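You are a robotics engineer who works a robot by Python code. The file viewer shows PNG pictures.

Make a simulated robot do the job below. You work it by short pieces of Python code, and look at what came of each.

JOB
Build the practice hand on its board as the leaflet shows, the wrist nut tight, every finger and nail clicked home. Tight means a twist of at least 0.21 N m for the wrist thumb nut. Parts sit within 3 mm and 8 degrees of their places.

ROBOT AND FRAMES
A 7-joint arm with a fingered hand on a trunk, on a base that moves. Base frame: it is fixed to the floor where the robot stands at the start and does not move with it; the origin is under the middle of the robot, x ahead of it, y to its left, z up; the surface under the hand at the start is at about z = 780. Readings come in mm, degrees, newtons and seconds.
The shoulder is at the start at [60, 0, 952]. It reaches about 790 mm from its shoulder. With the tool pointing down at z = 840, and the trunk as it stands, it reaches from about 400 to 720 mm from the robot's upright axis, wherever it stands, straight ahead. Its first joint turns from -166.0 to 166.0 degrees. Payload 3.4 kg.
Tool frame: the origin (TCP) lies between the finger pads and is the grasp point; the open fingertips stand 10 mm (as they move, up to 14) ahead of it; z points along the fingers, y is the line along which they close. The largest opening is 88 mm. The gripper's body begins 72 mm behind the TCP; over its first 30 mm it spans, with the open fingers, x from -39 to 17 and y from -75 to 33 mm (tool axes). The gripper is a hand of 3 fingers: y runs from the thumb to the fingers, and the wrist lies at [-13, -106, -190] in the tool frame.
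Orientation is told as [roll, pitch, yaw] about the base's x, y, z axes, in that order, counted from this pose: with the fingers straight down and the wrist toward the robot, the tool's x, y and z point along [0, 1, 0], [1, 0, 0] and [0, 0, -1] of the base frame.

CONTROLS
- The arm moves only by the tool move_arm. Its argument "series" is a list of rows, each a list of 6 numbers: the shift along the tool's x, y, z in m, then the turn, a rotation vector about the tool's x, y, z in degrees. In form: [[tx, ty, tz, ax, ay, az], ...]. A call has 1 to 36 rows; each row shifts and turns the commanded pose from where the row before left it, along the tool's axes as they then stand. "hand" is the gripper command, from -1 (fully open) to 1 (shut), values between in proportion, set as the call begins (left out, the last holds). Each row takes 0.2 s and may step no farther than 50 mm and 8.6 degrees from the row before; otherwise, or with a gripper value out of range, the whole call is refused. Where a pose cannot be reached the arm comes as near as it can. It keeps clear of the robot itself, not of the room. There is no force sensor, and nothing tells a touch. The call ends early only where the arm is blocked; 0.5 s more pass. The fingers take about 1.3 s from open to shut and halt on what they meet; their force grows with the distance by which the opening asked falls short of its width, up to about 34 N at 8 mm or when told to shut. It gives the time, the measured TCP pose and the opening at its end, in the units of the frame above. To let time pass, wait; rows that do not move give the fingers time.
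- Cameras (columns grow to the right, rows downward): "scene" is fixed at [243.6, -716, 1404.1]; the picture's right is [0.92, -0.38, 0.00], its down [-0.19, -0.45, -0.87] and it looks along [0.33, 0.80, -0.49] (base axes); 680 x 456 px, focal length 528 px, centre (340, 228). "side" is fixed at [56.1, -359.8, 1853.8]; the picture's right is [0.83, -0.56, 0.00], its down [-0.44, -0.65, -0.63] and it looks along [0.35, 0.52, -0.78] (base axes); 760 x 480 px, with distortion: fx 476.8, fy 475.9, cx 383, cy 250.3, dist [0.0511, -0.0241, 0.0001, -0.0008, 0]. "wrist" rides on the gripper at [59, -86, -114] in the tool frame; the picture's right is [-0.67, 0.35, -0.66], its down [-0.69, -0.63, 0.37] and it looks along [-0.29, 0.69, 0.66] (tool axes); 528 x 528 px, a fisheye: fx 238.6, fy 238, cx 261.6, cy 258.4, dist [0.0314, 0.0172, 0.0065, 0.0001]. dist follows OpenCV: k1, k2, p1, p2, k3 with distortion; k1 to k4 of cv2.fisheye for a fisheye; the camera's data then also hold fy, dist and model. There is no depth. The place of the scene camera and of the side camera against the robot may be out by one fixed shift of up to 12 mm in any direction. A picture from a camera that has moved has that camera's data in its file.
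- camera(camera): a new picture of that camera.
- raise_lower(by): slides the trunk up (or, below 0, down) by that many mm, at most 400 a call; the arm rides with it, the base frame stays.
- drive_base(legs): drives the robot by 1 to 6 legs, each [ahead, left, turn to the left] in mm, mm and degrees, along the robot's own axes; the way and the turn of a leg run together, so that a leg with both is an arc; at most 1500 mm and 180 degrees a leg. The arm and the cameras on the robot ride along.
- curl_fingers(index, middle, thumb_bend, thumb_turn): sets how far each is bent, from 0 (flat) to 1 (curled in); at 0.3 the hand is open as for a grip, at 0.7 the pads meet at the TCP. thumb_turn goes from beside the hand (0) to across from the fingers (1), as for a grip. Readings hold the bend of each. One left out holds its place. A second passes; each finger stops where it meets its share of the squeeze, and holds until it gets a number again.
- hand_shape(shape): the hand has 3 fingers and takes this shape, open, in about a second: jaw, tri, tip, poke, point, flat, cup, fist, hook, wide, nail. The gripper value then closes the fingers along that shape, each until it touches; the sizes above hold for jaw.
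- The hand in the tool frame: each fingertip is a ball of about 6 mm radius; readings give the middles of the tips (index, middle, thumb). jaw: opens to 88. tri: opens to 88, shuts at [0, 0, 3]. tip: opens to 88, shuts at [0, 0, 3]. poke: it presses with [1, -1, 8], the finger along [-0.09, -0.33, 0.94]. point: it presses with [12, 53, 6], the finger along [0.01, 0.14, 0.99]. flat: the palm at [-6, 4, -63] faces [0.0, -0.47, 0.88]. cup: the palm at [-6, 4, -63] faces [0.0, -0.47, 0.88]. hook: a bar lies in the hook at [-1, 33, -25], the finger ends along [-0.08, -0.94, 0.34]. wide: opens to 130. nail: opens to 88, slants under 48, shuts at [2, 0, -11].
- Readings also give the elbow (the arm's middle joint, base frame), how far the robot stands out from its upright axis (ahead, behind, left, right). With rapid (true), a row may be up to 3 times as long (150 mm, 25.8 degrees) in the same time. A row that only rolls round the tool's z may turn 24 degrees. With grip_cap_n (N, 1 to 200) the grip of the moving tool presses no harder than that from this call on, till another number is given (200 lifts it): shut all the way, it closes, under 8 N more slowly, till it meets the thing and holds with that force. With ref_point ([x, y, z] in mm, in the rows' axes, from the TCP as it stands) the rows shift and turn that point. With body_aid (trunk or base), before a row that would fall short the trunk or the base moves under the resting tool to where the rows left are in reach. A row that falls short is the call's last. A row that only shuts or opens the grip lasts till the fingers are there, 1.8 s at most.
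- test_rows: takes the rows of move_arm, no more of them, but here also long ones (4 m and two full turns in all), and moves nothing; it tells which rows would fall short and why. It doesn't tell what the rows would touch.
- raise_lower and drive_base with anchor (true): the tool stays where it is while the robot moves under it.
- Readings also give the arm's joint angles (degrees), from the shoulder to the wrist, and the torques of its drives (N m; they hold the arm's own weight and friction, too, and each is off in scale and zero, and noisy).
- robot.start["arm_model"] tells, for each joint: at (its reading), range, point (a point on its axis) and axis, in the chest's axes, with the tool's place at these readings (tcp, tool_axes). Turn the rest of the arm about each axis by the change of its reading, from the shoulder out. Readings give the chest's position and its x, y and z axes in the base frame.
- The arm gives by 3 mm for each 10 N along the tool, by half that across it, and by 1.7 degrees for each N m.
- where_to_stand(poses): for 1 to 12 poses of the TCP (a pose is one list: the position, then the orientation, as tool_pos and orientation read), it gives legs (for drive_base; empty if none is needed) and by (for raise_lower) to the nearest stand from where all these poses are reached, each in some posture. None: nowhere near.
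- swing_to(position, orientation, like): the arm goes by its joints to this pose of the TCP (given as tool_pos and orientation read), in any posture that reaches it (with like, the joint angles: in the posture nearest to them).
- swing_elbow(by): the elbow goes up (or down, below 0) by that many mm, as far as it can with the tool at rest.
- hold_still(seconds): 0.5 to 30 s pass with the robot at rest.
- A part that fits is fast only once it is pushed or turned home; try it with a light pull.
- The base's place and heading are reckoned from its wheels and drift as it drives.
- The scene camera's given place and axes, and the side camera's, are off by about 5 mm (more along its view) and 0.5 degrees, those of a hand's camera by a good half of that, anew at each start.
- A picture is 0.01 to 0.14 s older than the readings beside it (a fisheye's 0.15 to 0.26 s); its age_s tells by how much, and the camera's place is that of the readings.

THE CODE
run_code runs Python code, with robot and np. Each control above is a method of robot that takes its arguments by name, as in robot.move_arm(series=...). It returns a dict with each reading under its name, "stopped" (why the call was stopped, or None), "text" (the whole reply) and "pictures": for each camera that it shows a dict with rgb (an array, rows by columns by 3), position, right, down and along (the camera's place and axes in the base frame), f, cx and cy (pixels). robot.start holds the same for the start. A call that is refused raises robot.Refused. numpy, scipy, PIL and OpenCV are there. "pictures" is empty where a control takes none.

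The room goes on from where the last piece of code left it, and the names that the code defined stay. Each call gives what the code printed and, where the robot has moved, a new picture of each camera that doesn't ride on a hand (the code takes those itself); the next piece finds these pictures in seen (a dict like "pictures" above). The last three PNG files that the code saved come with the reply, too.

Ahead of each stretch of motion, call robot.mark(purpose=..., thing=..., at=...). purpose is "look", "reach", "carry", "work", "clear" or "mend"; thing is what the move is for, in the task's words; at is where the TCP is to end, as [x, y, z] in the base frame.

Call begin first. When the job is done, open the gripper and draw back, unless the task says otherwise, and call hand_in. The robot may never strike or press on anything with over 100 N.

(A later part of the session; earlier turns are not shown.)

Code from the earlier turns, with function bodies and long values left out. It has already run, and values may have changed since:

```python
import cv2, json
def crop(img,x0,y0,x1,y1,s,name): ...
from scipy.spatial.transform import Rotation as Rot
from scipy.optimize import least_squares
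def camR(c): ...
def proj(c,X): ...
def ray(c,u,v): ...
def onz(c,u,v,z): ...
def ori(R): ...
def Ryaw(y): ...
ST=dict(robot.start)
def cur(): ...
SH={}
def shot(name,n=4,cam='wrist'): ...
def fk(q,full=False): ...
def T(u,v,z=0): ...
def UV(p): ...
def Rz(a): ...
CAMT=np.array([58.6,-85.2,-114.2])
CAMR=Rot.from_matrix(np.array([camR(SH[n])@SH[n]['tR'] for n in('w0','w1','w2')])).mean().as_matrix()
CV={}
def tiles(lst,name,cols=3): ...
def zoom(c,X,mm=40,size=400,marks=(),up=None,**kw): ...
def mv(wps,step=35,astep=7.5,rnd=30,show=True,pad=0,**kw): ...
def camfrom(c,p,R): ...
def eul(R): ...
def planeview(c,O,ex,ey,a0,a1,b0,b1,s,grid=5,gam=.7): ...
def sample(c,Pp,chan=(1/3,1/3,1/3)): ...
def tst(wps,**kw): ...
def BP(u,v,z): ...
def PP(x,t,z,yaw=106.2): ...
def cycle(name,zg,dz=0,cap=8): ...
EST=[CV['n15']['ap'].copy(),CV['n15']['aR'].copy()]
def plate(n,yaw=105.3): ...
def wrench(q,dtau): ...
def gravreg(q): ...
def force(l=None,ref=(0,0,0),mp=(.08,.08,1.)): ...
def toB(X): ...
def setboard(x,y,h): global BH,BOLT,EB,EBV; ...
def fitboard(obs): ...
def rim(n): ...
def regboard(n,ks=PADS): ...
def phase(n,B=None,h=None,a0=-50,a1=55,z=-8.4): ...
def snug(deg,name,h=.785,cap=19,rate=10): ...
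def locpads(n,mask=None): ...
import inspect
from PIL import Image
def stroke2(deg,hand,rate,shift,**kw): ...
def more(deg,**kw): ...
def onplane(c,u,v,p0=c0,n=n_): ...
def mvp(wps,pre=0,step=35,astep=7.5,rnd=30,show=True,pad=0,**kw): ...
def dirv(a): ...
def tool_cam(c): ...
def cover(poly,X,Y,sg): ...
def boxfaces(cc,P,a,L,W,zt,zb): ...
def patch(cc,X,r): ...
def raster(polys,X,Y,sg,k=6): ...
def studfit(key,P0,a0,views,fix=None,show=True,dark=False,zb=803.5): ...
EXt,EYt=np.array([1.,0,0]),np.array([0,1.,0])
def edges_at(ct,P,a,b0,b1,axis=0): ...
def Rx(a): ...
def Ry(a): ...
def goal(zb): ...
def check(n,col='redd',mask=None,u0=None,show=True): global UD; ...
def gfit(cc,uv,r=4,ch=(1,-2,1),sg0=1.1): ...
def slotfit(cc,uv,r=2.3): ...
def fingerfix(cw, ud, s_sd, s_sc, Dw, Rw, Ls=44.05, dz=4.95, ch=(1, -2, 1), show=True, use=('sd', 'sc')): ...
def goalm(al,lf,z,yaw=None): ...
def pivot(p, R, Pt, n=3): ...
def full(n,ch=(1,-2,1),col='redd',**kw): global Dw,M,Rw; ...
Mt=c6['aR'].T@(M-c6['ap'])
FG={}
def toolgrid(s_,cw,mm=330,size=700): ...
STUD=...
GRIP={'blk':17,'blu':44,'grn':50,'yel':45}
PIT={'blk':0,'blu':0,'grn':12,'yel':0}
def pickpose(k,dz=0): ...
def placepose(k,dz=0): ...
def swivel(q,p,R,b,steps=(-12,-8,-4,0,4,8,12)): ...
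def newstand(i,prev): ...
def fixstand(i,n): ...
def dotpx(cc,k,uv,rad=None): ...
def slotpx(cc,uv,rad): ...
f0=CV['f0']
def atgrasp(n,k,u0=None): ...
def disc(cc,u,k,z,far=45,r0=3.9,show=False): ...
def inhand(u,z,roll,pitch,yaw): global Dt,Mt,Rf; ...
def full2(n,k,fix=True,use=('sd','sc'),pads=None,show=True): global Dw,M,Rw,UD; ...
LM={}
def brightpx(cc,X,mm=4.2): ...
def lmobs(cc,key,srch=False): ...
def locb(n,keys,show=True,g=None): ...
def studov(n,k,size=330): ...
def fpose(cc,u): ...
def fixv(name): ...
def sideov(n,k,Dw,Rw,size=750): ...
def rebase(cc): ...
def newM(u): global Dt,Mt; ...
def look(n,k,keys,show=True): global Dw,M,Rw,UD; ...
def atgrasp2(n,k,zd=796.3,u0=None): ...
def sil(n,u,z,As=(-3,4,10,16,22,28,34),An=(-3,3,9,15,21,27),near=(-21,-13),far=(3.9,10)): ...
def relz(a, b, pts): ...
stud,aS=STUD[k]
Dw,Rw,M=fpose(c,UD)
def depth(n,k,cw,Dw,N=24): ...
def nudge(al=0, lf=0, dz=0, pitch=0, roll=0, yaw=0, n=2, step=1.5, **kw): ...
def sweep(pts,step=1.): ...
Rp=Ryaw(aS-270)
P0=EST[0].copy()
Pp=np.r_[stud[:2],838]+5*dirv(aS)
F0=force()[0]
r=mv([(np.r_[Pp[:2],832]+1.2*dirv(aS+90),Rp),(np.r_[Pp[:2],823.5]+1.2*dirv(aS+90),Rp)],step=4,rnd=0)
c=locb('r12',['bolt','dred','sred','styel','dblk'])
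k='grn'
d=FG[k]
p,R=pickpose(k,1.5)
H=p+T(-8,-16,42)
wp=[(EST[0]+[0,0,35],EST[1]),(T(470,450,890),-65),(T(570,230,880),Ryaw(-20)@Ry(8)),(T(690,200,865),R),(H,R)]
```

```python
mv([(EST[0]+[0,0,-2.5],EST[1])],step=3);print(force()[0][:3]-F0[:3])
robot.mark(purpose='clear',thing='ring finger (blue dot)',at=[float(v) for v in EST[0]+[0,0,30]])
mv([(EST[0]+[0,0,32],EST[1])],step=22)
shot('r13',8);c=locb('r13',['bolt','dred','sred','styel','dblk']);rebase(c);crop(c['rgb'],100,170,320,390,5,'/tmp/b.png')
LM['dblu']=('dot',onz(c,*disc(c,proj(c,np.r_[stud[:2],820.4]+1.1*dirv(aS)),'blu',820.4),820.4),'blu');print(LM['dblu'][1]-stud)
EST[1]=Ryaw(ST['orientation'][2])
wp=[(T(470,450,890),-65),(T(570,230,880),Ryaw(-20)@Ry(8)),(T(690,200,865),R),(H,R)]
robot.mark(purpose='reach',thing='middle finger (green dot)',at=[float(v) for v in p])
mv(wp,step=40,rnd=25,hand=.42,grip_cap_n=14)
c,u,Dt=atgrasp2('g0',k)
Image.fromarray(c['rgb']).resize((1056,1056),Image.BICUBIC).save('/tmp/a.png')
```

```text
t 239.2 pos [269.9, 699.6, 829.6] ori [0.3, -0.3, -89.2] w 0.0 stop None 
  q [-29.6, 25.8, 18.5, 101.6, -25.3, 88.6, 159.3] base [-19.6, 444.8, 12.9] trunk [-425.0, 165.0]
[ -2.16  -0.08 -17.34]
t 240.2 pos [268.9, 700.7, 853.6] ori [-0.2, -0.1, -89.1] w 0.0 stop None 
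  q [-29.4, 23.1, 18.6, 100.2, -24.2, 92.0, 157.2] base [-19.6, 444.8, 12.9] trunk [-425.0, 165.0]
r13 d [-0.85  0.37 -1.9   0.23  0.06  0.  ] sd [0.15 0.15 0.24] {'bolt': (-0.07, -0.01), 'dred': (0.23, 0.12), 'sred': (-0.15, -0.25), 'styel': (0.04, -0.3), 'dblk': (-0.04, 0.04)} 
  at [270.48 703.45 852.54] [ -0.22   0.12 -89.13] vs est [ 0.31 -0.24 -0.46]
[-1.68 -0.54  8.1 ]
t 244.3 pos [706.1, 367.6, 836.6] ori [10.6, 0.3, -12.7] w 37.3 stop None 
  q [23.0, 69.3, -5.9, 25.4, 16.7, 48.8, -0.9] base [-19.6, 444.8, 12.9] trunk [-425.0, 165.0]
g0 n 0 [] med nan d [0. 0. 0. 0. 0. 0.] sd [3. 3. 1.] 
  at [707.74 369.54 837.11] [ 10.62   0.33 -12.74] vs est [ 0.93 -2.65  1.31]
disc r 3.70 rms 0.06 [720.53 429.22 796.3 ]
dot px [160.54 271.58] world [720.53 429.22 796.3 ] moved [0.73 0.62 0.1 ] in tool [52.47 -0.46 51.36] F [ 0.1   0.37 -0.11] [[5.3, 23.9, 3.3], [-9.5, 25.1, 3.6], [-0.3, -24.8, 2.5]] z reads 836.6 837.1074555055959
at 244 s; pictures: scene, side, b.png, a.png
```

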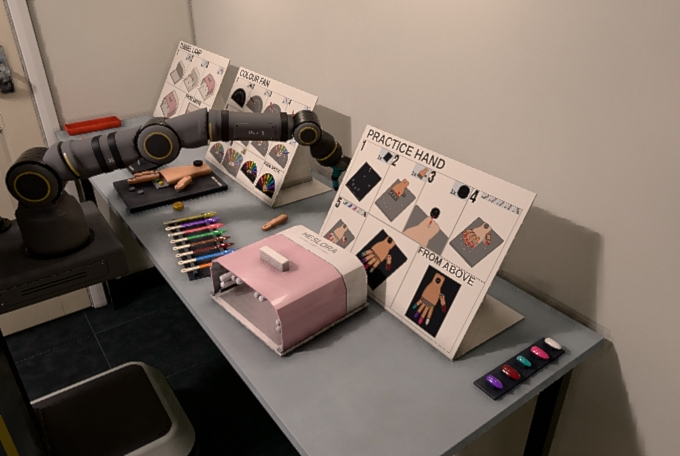

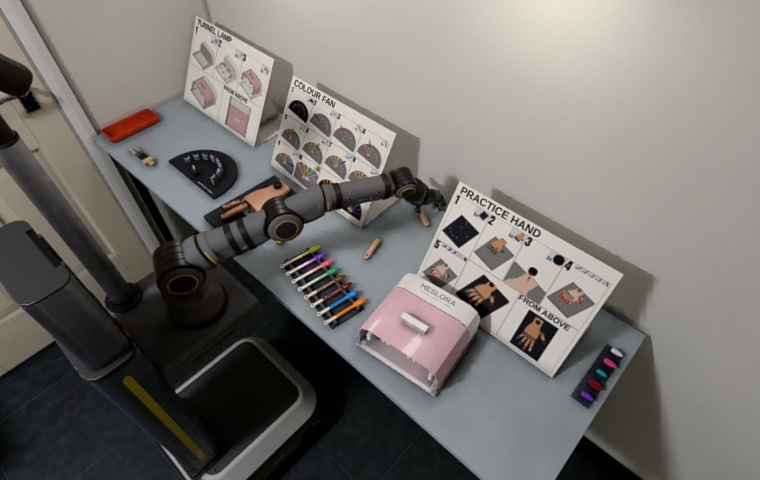

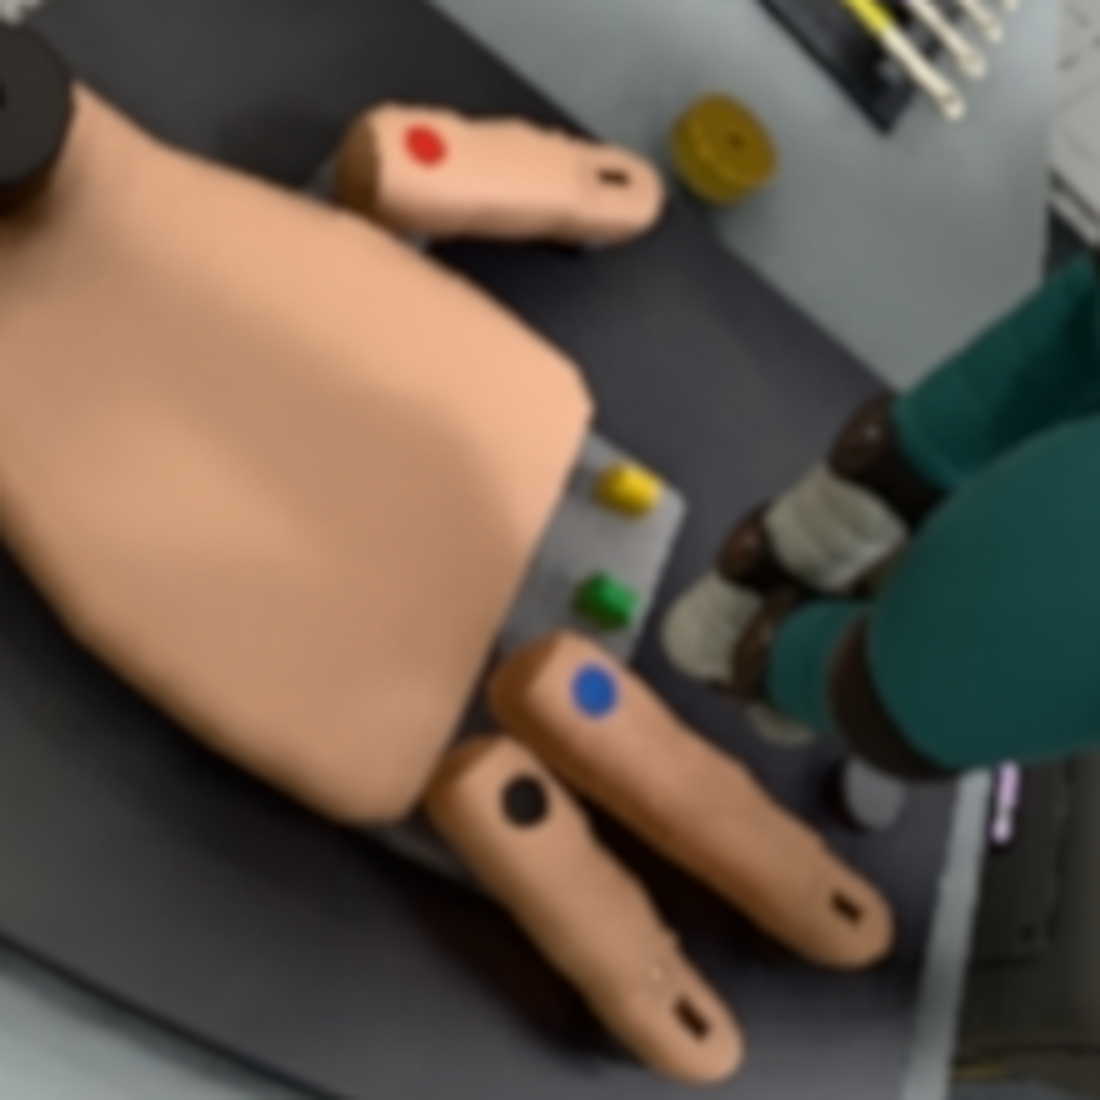

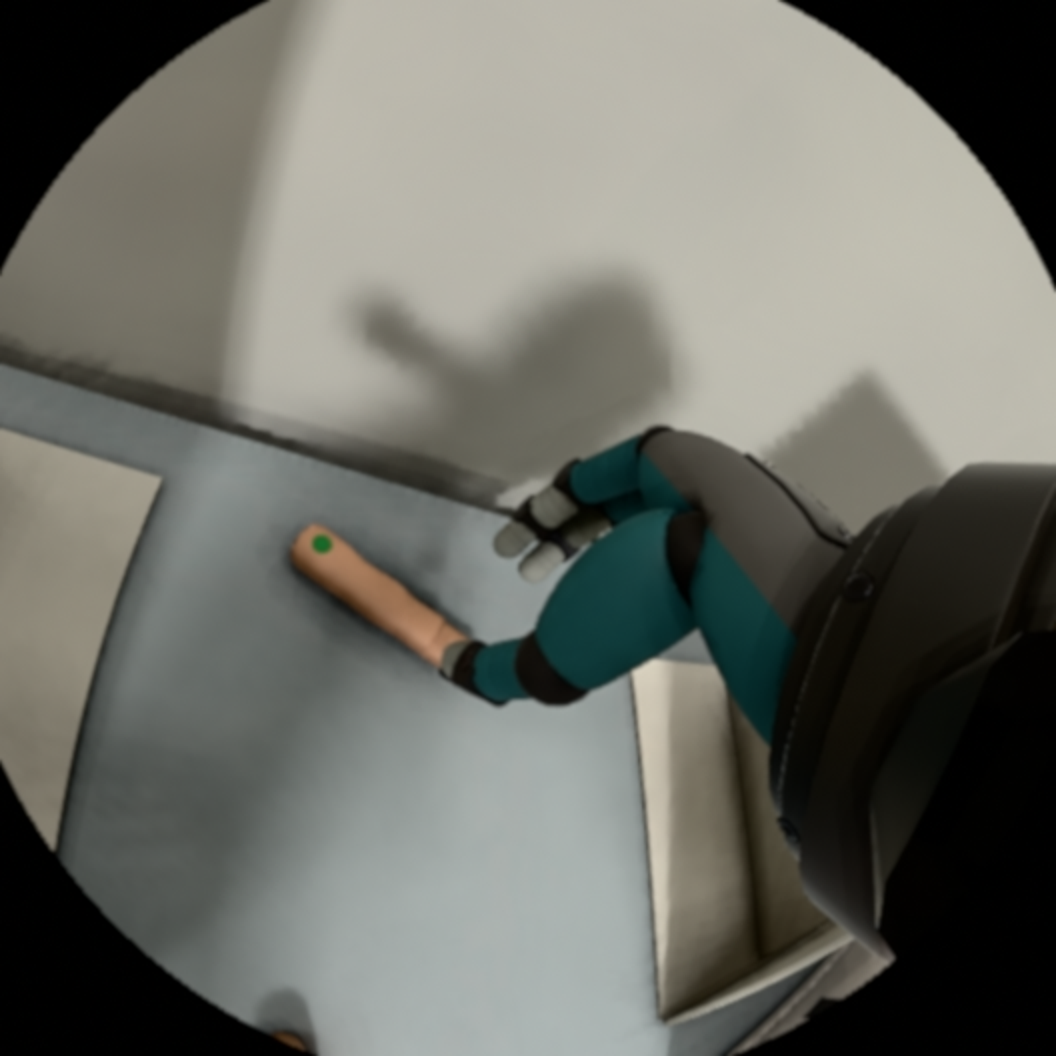

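```python
Dg=onz(c,*u,796.3-(-.6))  # readings sit ~0.6 above the map
a=FG[k]['a']
Image.fromarray(planeview(c,Dg,dirv(a),dirv(a+90),-16,80,-22,14,12,grid=2)).save('/tmp/b.png')
def edgew(cc,P,a,al,b0,b1):
    bs=np.arange(b0,b1,.05);I=0
    for da in np.arange(-2,2.1,.5): I=I+sample(cc,(P+(al+da)*dirv(a)+bs[:,None]*dirv(a+90))[None],(1,0,-1))[0]
    g=np.abs(np.gradient(cv2.GaussianBlur(I[None],(0,0),4)[0]));g=np.clip(g-.6*g.max(),0,None);return round(float((g*bs).sum()/g.sum()),2)
print([edgew(c,Dg,a,x,3.9,11) for x in(0,10,20,30,40,50)],[edgew(c,Dg,a,x,-20,-10) for x in(0,10,20,30,40,50)])
rebase(c)
p=np.r_[Dg[:2],795.4]+40*dirv(a)-.7*dirv(a+90);R=Ryaw(a-270)@Ry(11)
wp=[(p+[0,0,14],R),(p,R)];tst(wp,step=16,rnd=8)
```

```text
[6.99, 6.69, 5.96, 6.88, 6.01, 5.98] [-14.04, -13.93, -13.38, -13.58, -13.11, -13.06]
5 every row is in reach
fingertips at the last pose, as now bent (base frame): [[734.0, 391.0, 792.0], [732.0, 377.0, 788.0], [685.0, 397.0, 792.0]]
at 244 s; pictures: scene, side, b.png
```

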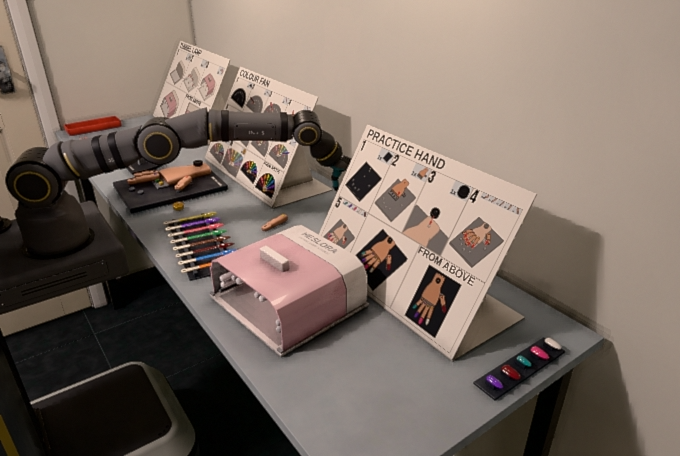

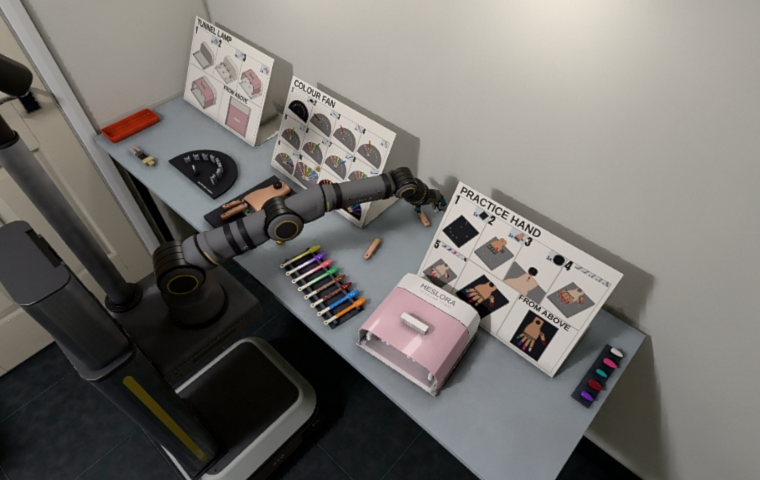

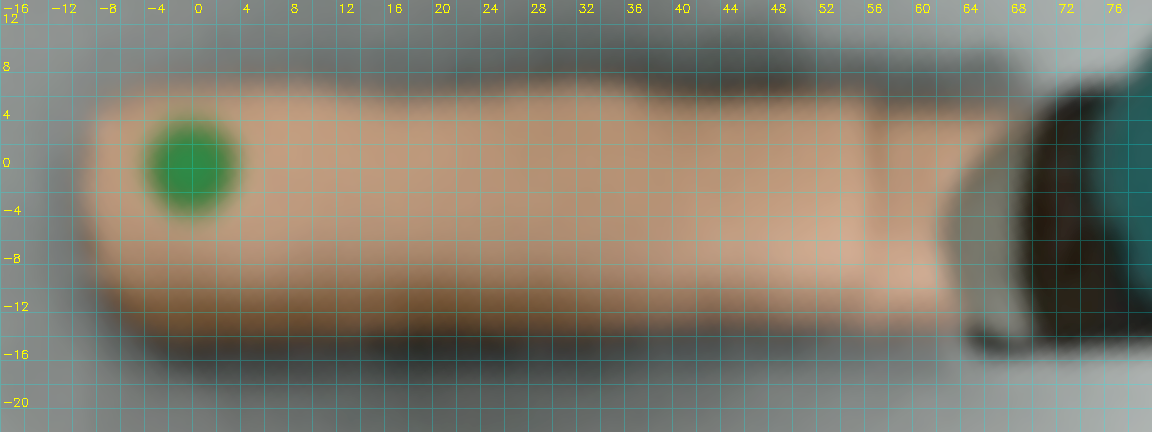

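```python
mv(wp,step=16,rnd=8)
c,u,Dt=atgrasp2('g1',k,zd=796.9);print(UV(c['position']))
```

```text
t 246.1 pos [708.4, 390.6, 793.5] ori [11.1, 0.2, -12.7] w 37.3 stop None 
  q [20.6, 69.0, -5.3, 33.9, 16.9, 40.3, -0.7] base [-19.6, 444.8, 12.9] trunk [-425.0, 165.0]
g1 n 0 [] med nan d [0. 0. 0. 0. 0. 0.] sd [3. 3. 1.] 
  at [710.16 392.52 793.63] [ 11.13   0.22 -12.73] vs est [-0.57  2.19 -1.77]
disc r 3.72 rms 0.05 [718.6  429.01 796.9 ]
dot px [203.64 263.08] world [718.6  429.01 796.9 ] moved [-1.2   0.41  0.7 ] in tool [37.37  0.19  4.02] F [-0.63  0.18  0.3 ] [[5.3, 23.9, 3.3], [-9.5, 25.1, 3.6], [-0.3, -24.8, 2.5]] z reads 793.5 793.6311384455803
[716.49 291.08 921.39]
at 246 s; pictures: scene, side, a.png
```

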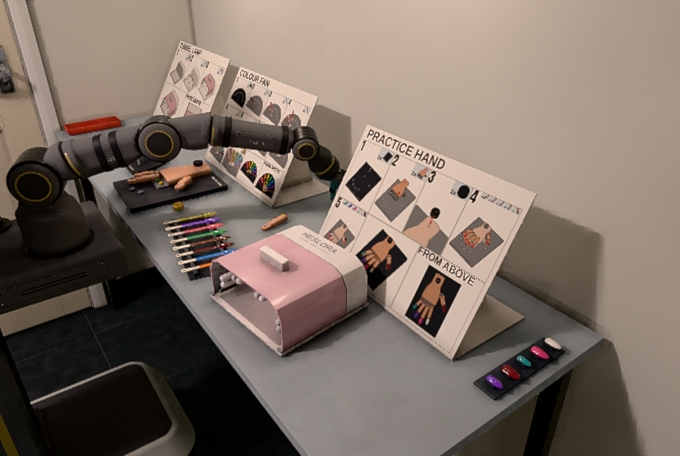

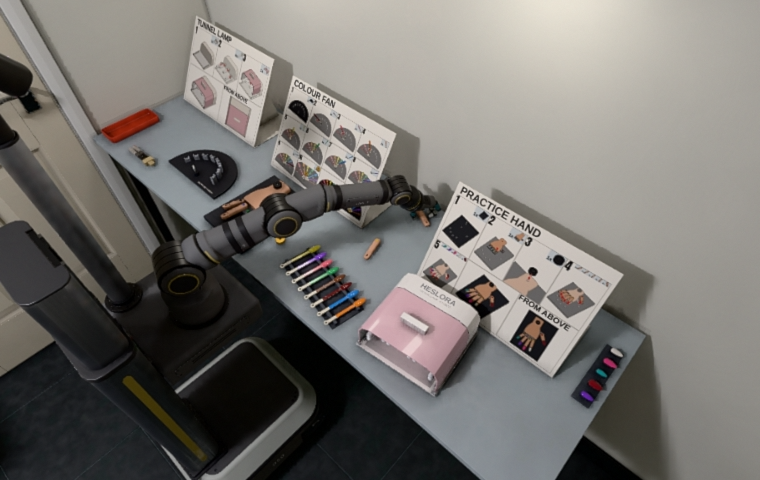

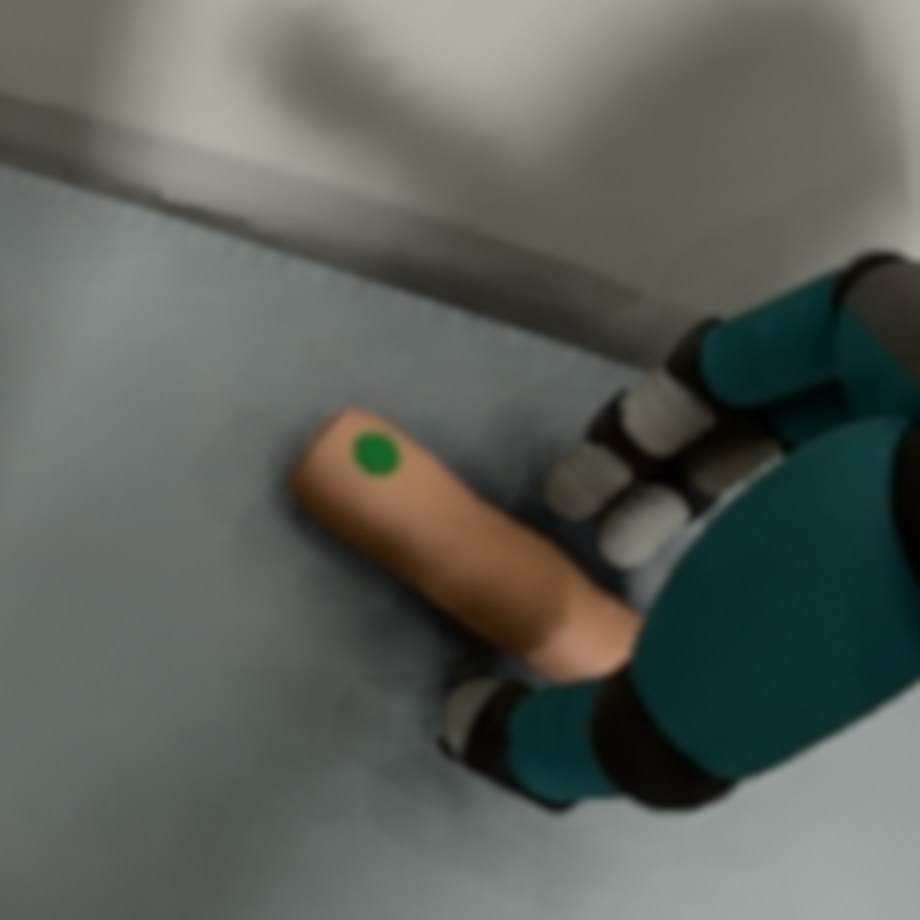

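```python
r=mvp([(EST[0]+2*dirv(a),EST[1])],step=3,pad=5,hand=.9,grip_cap_n=13)
c,u1,Dt=atgrasp2('g2',k,zd=796.9)
def silw(n,u,zd,a,**kw):
    cc=CV[n];P=onz(cc,*u,zd);print(n,'far',[edgew(cc,P,a,x,3.9,11) for x in(-3,4,10,16,22,28)],'near',[edgew(cc,P,a,x,-20,-12) for x in(-3,4,10,16,22,28)]);return planeview(cc,P,dirv(a),dirv(a+90),-16,66,-22,14,11,grid=2)
tiles([silw('g1',u,796.9,a),silw('g2',u1,796.9,a)],'/tmp/b.png',1)
```

```text
t 247.5 pos [709.0, 388.7, 795.2] ori [11.1, 0.2, -12.7] w 13.7 stop None 
  q [20.8, 68.9, -5.2, 34.0, 17.0, 40.3, -0.9] base [-19.6, 444.8, 12.9] trunk [-425.0, 165.0]
g2 n 0 [] med nan d [0. 0. 0. 0. 0. 0.] sd [3. 3. 1.] 
  at [710.55 390.92 794.75] [ 11.16   0.23 -12.79] vs est [ 0.26  2.54 -0.65]
disc r 3.80 rms 0.05 [719.43 428.35 796.9 ]
dot px [201.9  262.79] world [719.43 428.35 796.9 ] moved [-0.37 -0.25  0.7 ] in tool [38.15  0.36  5.34] F [-0.99  0.29 -1.04] [[4.6, 10.2, 3.8], [-10.6, 11.3, 2.6], [0.0, -14.5, 2.0]] z reads 795.2 794.7496139621578
g1 far [6.26, 6.37, 6.08, 5.41, 5.63, 6.36] near [-15.69, -15.85, -15.54, -15.37, -15.54, -15.6]
g2 far [6.37, 6.31, 5.84, 5.04, 4.96, 5.07] near [-15.71, -16.07, -16.08, -15.92, -16.2, -16.41]
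at 247 s; pictures: scene, side, a.png, b.png
```

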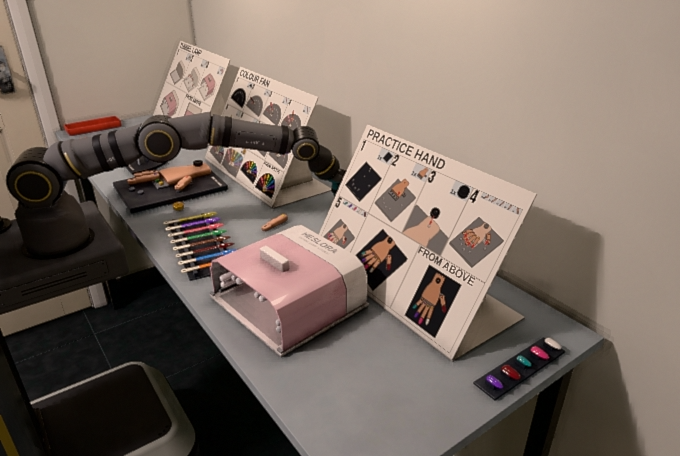

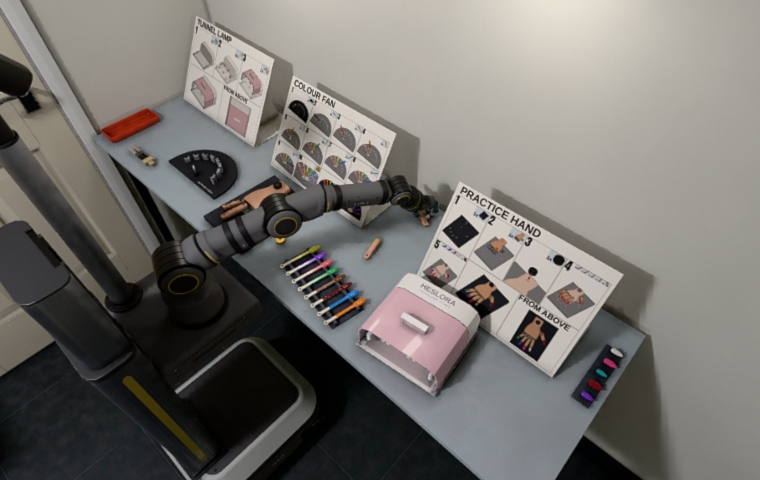

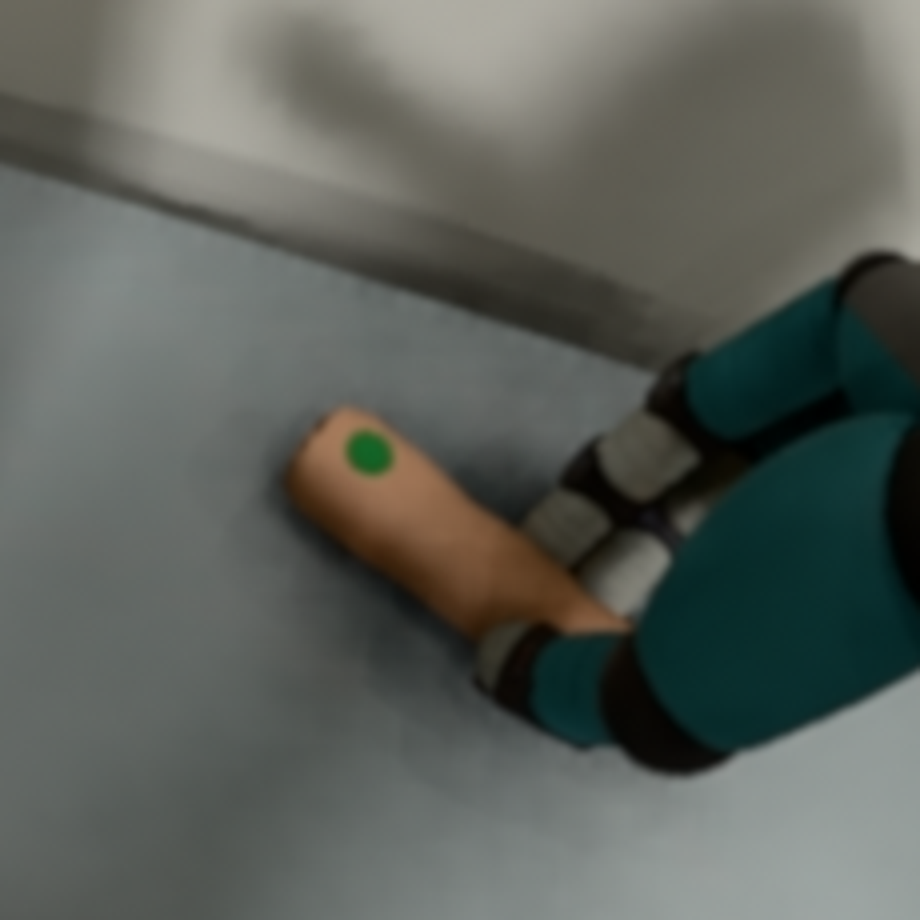

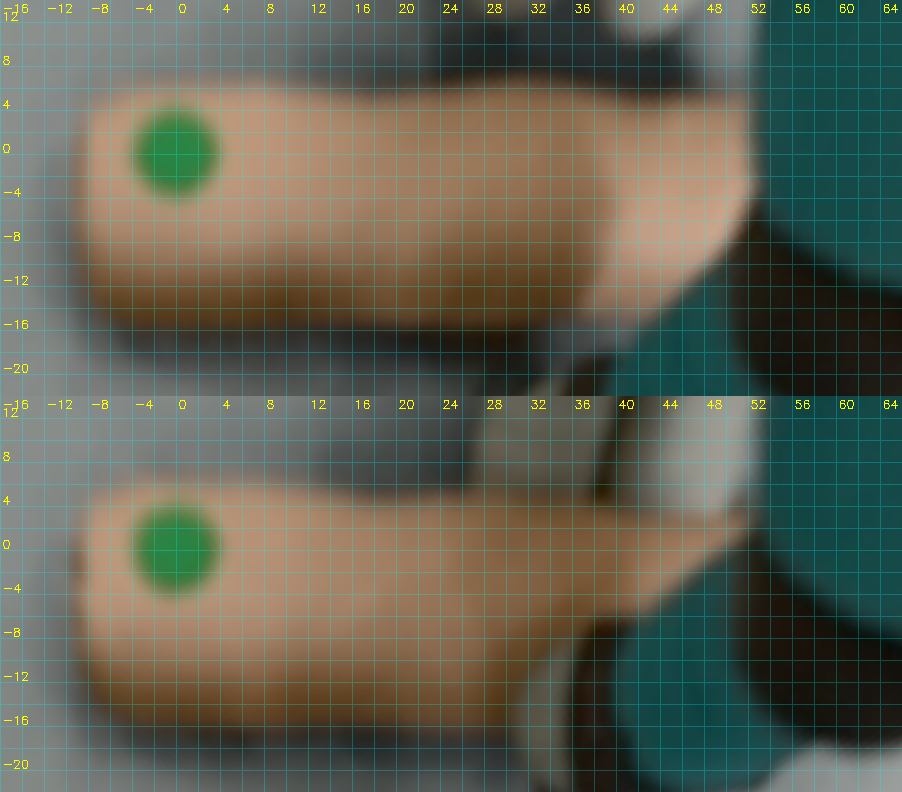

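```python
UD=u1;inhand(u1,4.8,.5,-11.1,-1.8)
stud,aS=STUD[k]
EST[0]=np.array([710.4,390.8,794.]);EST[1]=Ryaw(-12.75)@Ry(11.1);R0=EST[1]
p,R=goalm(.5,0,828);print(p,ori(R))
wp=[(EST[0]+[0,0,18],R0),(EST[0]+T(-8,-16,45),R0),(T(690,200,868),R0),(T(570,230,880),Ryaw(-20)@Ry(11)),(T(450,450,885),Ryaw(-60)@Ry(11)),(p+[3,-14,24],R),(p,R)]
tst(wp,step=38,rnd=18)
robot.mark(purpose='carry',thing='middle finger (green dot)',at=[float(v) for v in p])
mv(wp,step=38,rnd=18);F0=force()[0]
KB=['bolt','dred','sred','dblk','dblu']
c=look('g3',k,KB);depth('g3',k,c,Dw)
Image.fromarray(c['rgb']).resize((1056,1056),Image.BICUBIC).save('/tmp/b.png')
```

```text
Dt [38.24 -0.02  4.8 ] Mt [36.2  -0.23 20.91]
[234.34 683.54 833.7 ] [ 10.56  -3.57 -77.95]
20 every row is in reach
fingertips at the last pose, as now bent (base frame): [[237.0, 670.0, 832.0], [223.0, 669.0, 826.0], [232.0, 694.0, 831.0]]
t 252.6 pos [230.9, 679.0, 833.0] ori [22.6, -1.4, -90.2] w 12.3 stop None 
  q [65.8, -29.9, 117.2, 118.8, -8.6, 74.3, 163.0] base [-19.6, 444.8, 12.9] trunk [-425.0, 165.0]
g3 d [-1.16 -6.75  1.85  0.08 -2.75  1.78] sd [0.35 0.55 1.53] {'bolt': (0.11, 0.11), 'dred': (0.2, -1.02), 'sred': (-1.51, 2.48), 'dblk': (-0.4, 3.25), 'dblu': (0.13, -0.55)} 
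  at [231.16 674.38 834.6 ] [ 19.61  -3.26 -82.4 ] vs est [-3.18 -9.17  0.9 ]
dot px [196.93 266.51] tool [39.27 -4.69  4.8 ] mouth al 3.50 lf 6.91 z 835.90 dF [0. 0. 0.] w 12.3
sd e [1.16 1.07] t 4.4 sg [1.59 1.64] amp 28 rms 1.3
sc e [1.72 1.12] t 4.8 sg [4.2 1.5] amp 20 rms 2.5
at 253 s; pictures: scene, side, a.png, b.png
```

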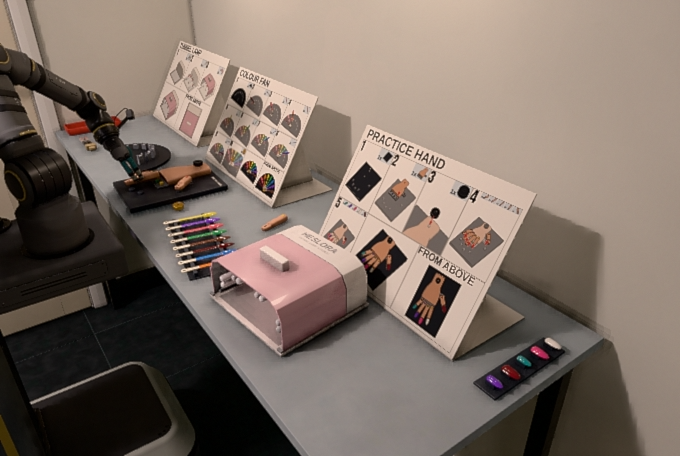

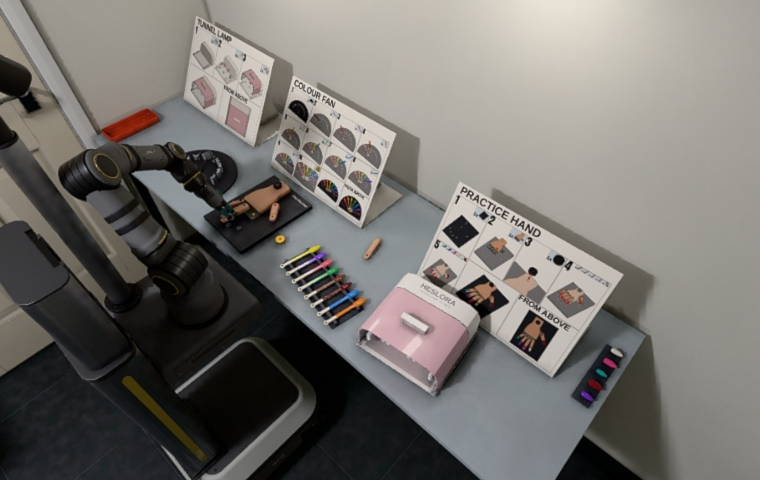

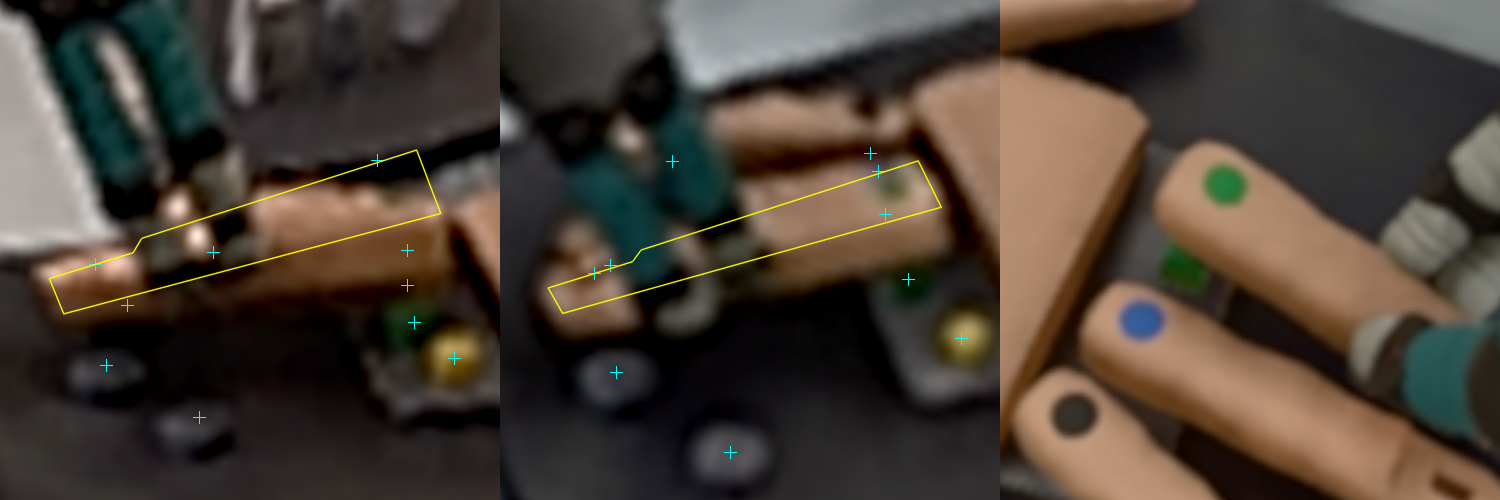

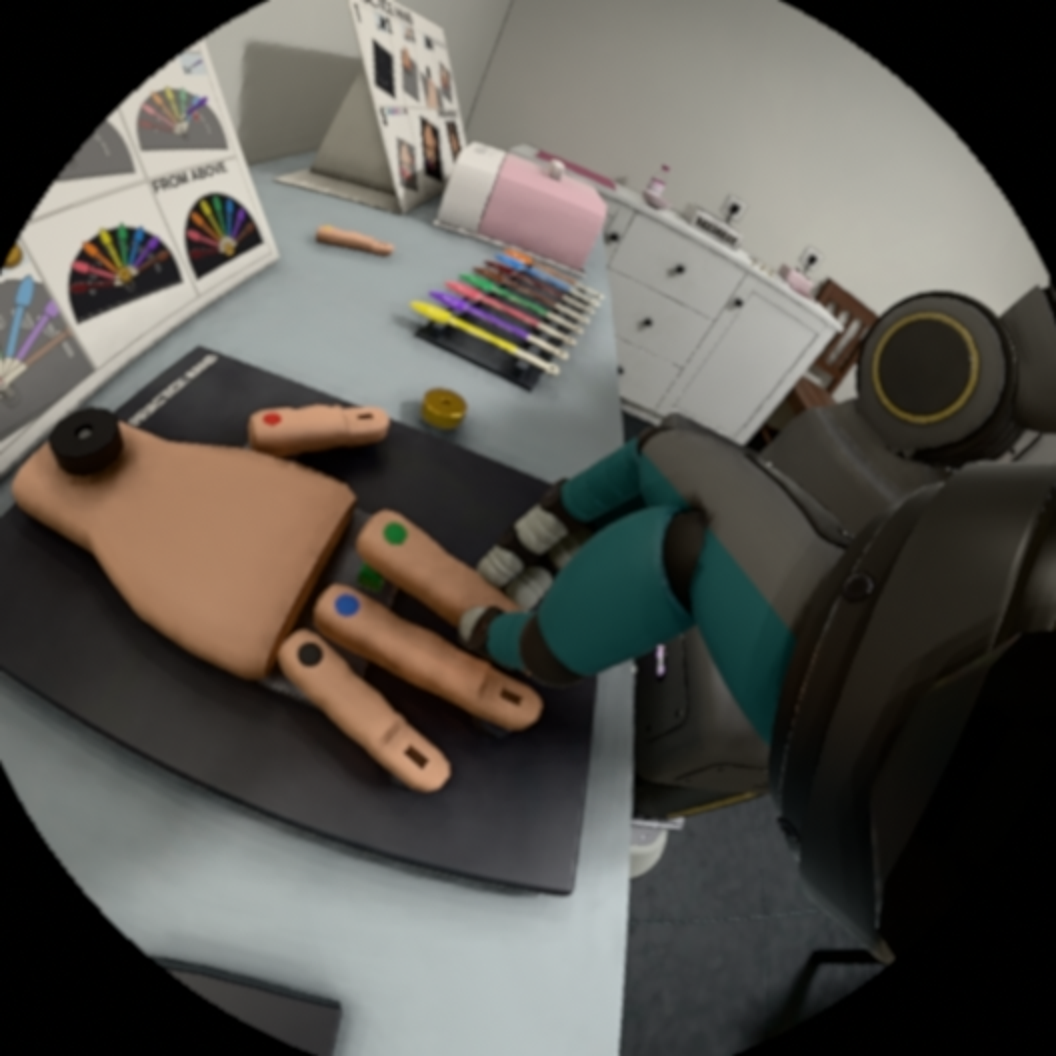

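```python
print(ST['text'])
r=robot.camera(camera='wrist');print(r['text'])
cc=r['pictures']['wrist'];Rt2=camR(cc).T@CAMR;print(cc['position']-Rt2@CAMT,ori(Rt2))
cc=SH['g3'];Rt2=camR(cc).T@CAMR;print(cc['position']-Rt2@CAMT,ori(Rt2))
print(robot.test_rows(series=[[0.]*6])['text'])
```

```text
time_s: 252.6
tool_pos: [230.9, 679.0, 833.0]
orientation: [22.6, -1.4, -90.2]
width: 12.3
shape: wide
bend: [0.67, 0.67, 0.63, 1.0]
fingertips: [[4.6, 10.2, 3.8], [-9.0, 10.2, 3.1], [-0.5, -11.9, 0.2]]
joint angles: [65.8, -29.9, 117.2, 118.8, -8.6, 74.3, 163.0]
joint torques: [0.71, 4.88, -2.78, -4.02, -0.29, 0.17, -0.06]
elbow: [-25.2, 589.1, 1169.1]
joints allow a turn about the tool's z of: [90.0, 0.0]
trunk travel left (down, up): [-425.0, 165.0]
robot x, y, heading: [-19.6, 444.8, 12.9]
stands out: [346.0, 279.0, 359.0, 262.0]
chest position: [-22.1, 446.2, 952.7]
chest axes: [[0.9749, 0.2225, 0.0007], [-0.2225, 0.9749, -0.0011], [-0.0009, 0.0009, 1.0]]
taken
[230.77 679.75 832.48] [ 11.    -3.99 -77.7 ]
[230.77 679.75 832.48] [ 11.    -3.99 -77.7 ]
every row is in reach
fingertips at the last pose, as now bent (base frame): [[237.0, 670.0, 832.0], [224.0, 670.0, 827.0], [232.0, 692.0, 832.0]]
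at 253 s; pictures: scene, side
```

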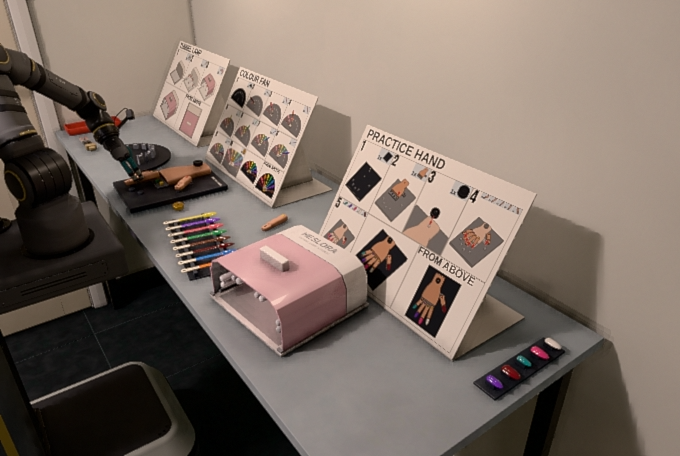

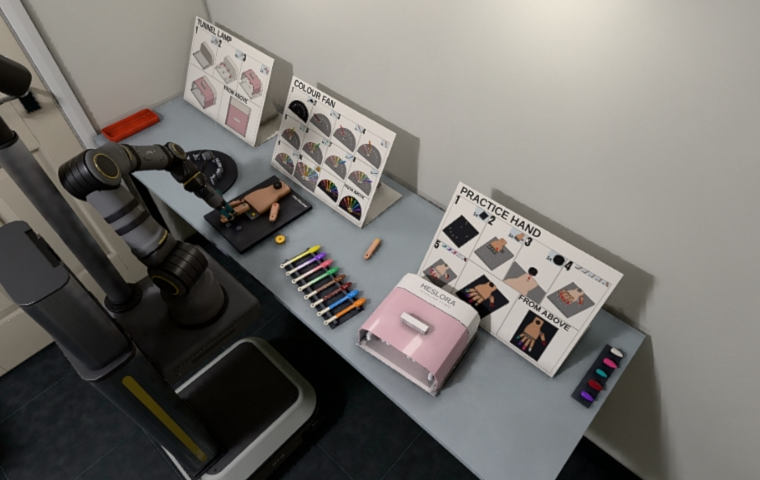

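```python
q=np.array(ST['joint angles']);p_,R_=fk(q);B=Rz(12.9);print('fk',B@p_+[-19.6,444.8,952.6],ori(B@R_))
print(r.keys(),{k_:v for k_,v in r['pictures']['wrist'].items() if k_!='rgb'})
U={'bolt':(42,216.5),'dred':(136,209.5),'sred':(183,208),'dblk':(155,327),'dblu':(173.5,302.5),'sblk':(208,378)}
s=least_squares(lambda x:np.concatenate([proj(camfrom(cc,x[:3],Rot.from_rotvec(np.radians(x[3:])).as_matrix()@Rt2),LM[k_][1])-u_ for k_,u_ in U.items()]),[232,682,832,0,0,0.])
print(s.x,s.fun.round(1),ori(Rot.from_rotvec(np.radians(s.x[3:])).as_matrix()@Rt2))
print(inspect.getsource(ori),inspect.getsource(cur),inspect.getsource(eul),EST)
```

```text
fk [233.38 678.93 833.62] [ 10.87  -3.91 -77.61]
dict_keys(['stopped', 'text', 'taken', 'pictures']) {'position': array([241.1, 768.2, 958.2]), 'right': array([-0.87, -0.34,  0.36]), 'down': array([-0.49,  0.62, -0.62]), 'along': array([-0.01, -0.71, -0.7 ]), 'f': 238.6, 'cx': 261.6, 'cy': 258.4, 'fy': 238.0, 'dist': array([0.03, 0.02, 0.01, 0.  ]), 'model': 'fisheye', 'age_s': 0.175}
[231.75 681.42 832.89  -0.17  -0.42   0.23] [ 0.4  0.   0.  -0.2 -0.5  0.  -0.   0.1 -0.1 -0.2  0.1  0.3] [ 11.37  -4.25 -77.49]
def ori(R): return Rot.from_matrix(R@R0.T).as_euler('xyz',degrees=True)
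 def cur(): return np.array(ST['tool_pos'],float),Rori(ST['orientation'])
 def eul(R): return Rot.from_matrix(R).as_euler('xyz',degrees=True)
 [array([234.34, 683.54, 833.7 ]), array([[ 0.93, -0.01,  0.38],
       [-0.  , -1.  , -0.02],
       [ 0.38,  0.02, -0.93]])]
at 253 s; pictures: none, as the robot has not moved
```

```python
R0=np.array([[0,1,0],[1,0,0],[0,0,-1.]]).T
print(ori(EST[1]))
SH['g3']['tp'],SH['g3']['tR']=cur()
c=locb('g3',KB+['sblk']);Dw,Rw,M=fpose(c,UD);depth('g3',k,c,Dw)
tiles(sideov('g3',k,Dw,Rw,750),'/tmp/a.png',2)
def silt(n,u,z,pit,As=(-3,4,10,16,22,28)):
    ct=tool_cam(SH[n]);o,d=ray(ct,*u);P=o+d*(z-o[2])/d[2];ex=Ry(pit)@-EXt
    def ed(a,b0,b1):
        bs=np.arange(b0,b1,.05);I=0
        for da in np.arange(-2,2.1,.5): I=I+sample(ct,(P+(a+da)*ex+bs[:,None]*EYt)[None],(1,0,-1))[0]
        g=np.abs(np.gradient(cv2.GaussianBlur(I[None],(0,0),4)[0]));g=np.clip(g-.6*g.max(),0,None);return round(float((g*bs).sum()/g.sum()),2)
    print(n,P,'far',[ed(a,3.9,12) for a in As],'near',[ed(a,-20,-10) for a in As]);return planeview(ct,P,ex,EYt,-16,66,-22,14,11,grid=2)
tiles([silt('g2',u1,4.8,-11.1),silt('g3',UD,4.8,-11.1)],'/tmp/b.png',1)
```

```text
[ 22.18  -1.17 -90.48]
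g3 d [-0.94  0.35  0.24 -0.04 -0.43  0.14] sd [0.08 0.16 0.41] {'bolt': (-0.02, 0.06), 'dred': (0.02, -0.02), 'sred': (0.18, 0.17), 'dblk': (-0.03, -0.06), 'dblu': (-0.02, -0.03), 'sblk': (0.02, 0.08)} 
  at [231.39 681.48 832.98] [ 23.08  -1.48 -90.09] vs est [-2.96 -2.07 -0.72]
dot px [196.93 266.51] tool [39.27 -4.69  4.8 ] mouth al 1.85 lf -3.18 z 828.22 dF [0. 0. 0.] w 12.3
sd e [1.49 1.61] t 6.3 sg [1.54 1.62] amp 26 rms 1.6
sc e [-0.93  0.53] t 0.3 sg [4.33 1.46] amp 22 rms 2.4
g2 [38.24 -0.02  4.8 ] far [6.35, 6.31, 5.85, 5.06, 4.99, 5.11] near [-15.67, -16.03, -16.03, -15.86, -16.12, -16.33]
g3 [39.27 -4.69  4.8 ] far [7.09, 7.38, 7.13, 6.43, 6.64, 6.96] near [-13.92, -14.58, -14.28, -13.85, -13.81, -16.53]
at 253 s; pictures: a.png, b.png
```

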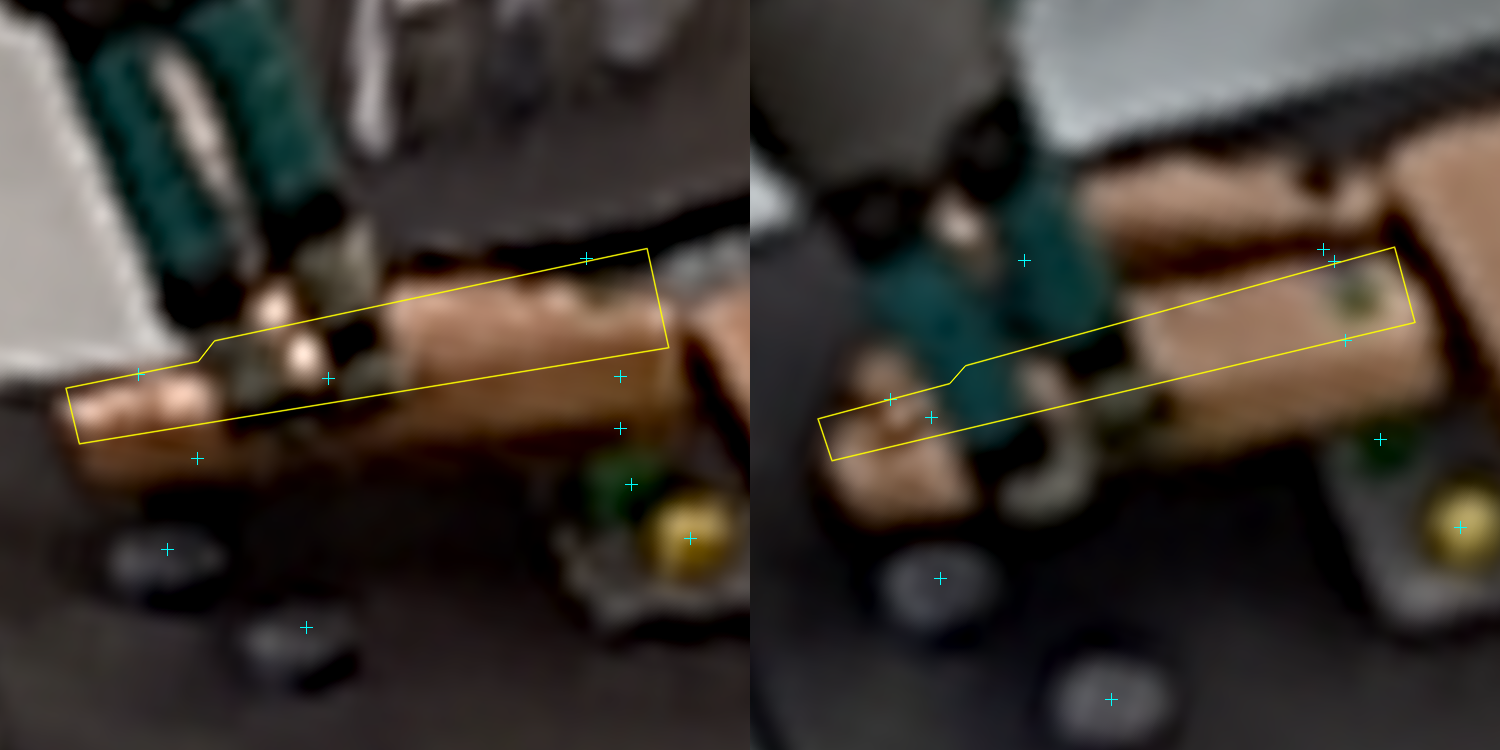

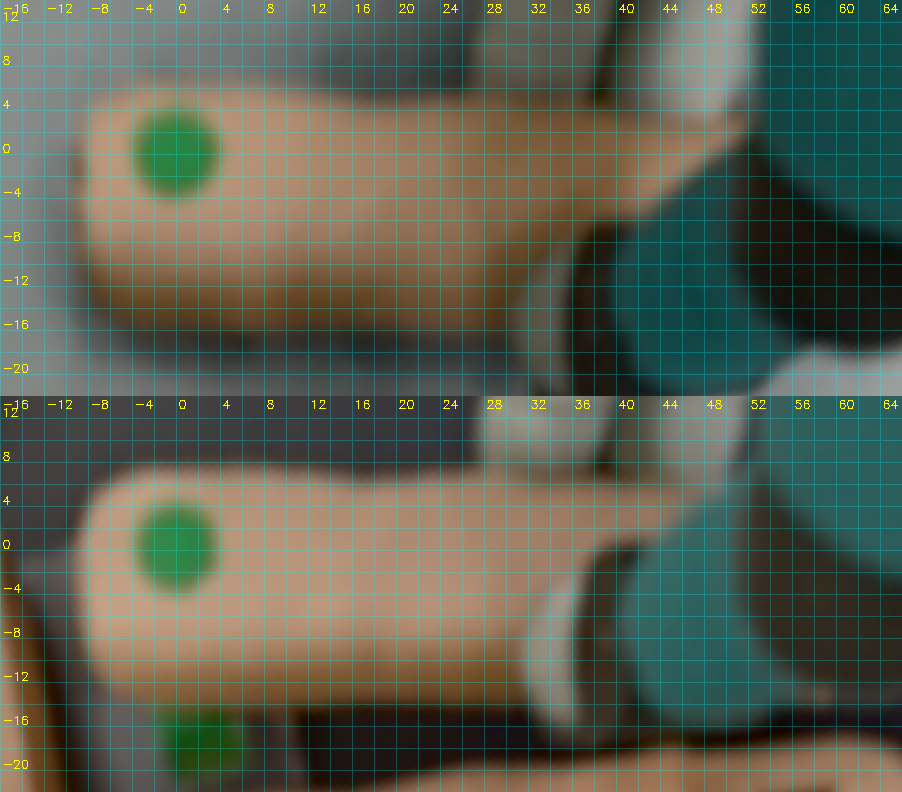

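```python
inhand(UD,9.0,-7.5,-13.4,-1.8);rebase(c);fpose(c,UD)
p,R=goalm(.5,0,816);print(p,ori(R))
wp=pivot(*goalm(.8,0,822),Mt,3)+[(p,R)];tst(wp,step=8,astep=5,rnd=0)
robot.mark(purpose='carry',thing='middle finger (green dot)',at=[float(v) for v in p])
mv(wp,step=8,astep=5,rnd=0);print(force()[0],ST['fingertips']);F0=force()[0]
c=look('g4',k,KB+['sblk'],show=False);depth('g4',k,c,Dw)
tiles(sideov('g4',k,Dw,Rw,550)+[zoom(c,Dw+Rw@[-20,0,12],100,550,gam=.8)['im']],'/tmp/a.png',3)
```

```text
Dt [38.63 -1.87  9.  ] Mt [35.92  0.16 24.88]
dot px [196.93 266.51] tool [38.63 -1.87  9.  ] mouth al 2.48 lf 1.96 z 824.18 dF [0. 0. 0.] w 12.3
[236.34 672.77 831.62] [ 13.62   7.08 -77.54]
6 every row is in reach
fingertips at the last pose, as now bent (base frame): [[244.0, 663.0, 828.0], [230.0, 661.0, 825.0], [234.0, 683.0, 832.0]]
t 254.5 pos [236.0, 671.5, 831.6] ori [13.3, 7.7, -78.1] w 12.3 stop None 
  q [57.2, -14.8, 105.8, 127.6, -15.0, 64.6, 151.7] base [-19.6, 444.8, 12.9] trunk [-425.0, 165.0]
[ 0.07 -0.04 -0.24 -0.03 -0.01 -0.02] [[4.6, 10.2, 3.8], [-9.0, 10.2, 3.1], [-0.5, -11.9, 0.2]]
g4 d [-1.29  0.64 -0.69  0.16 -0.16  0.12] sd [0.07 0.1  0.35] {'bolt': (-0.02, 0.08), 'dred': (0.11, -0.01), 'sred': (-0.01, -0.12), 'dblk': (-0.05, -0.03), 'dblu': (0.01, -0.05), 'sblk': (-0.03, 0.14)} 
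  at [236.21 674.41 831.29] [ 13.5    7.75 -77.95] vs est [-0.13  1.64 -0.33]
dot px [196.8 266.5] tool [38.7  -1.93  9.  ] mouth al 0.28 lf -1.60 z 815.62 dF [0. 0. 0.] w 12.3
sd e [0.83 1.  ] t 4.0 sg [1.55 1.42] amp 30 rms 2.2
sc e [-0.62 -5.29] t -13.7 sg [1.85 2.58] amp 43 rms 3.4
at 255 s; pictures: scene, side, a.png
```

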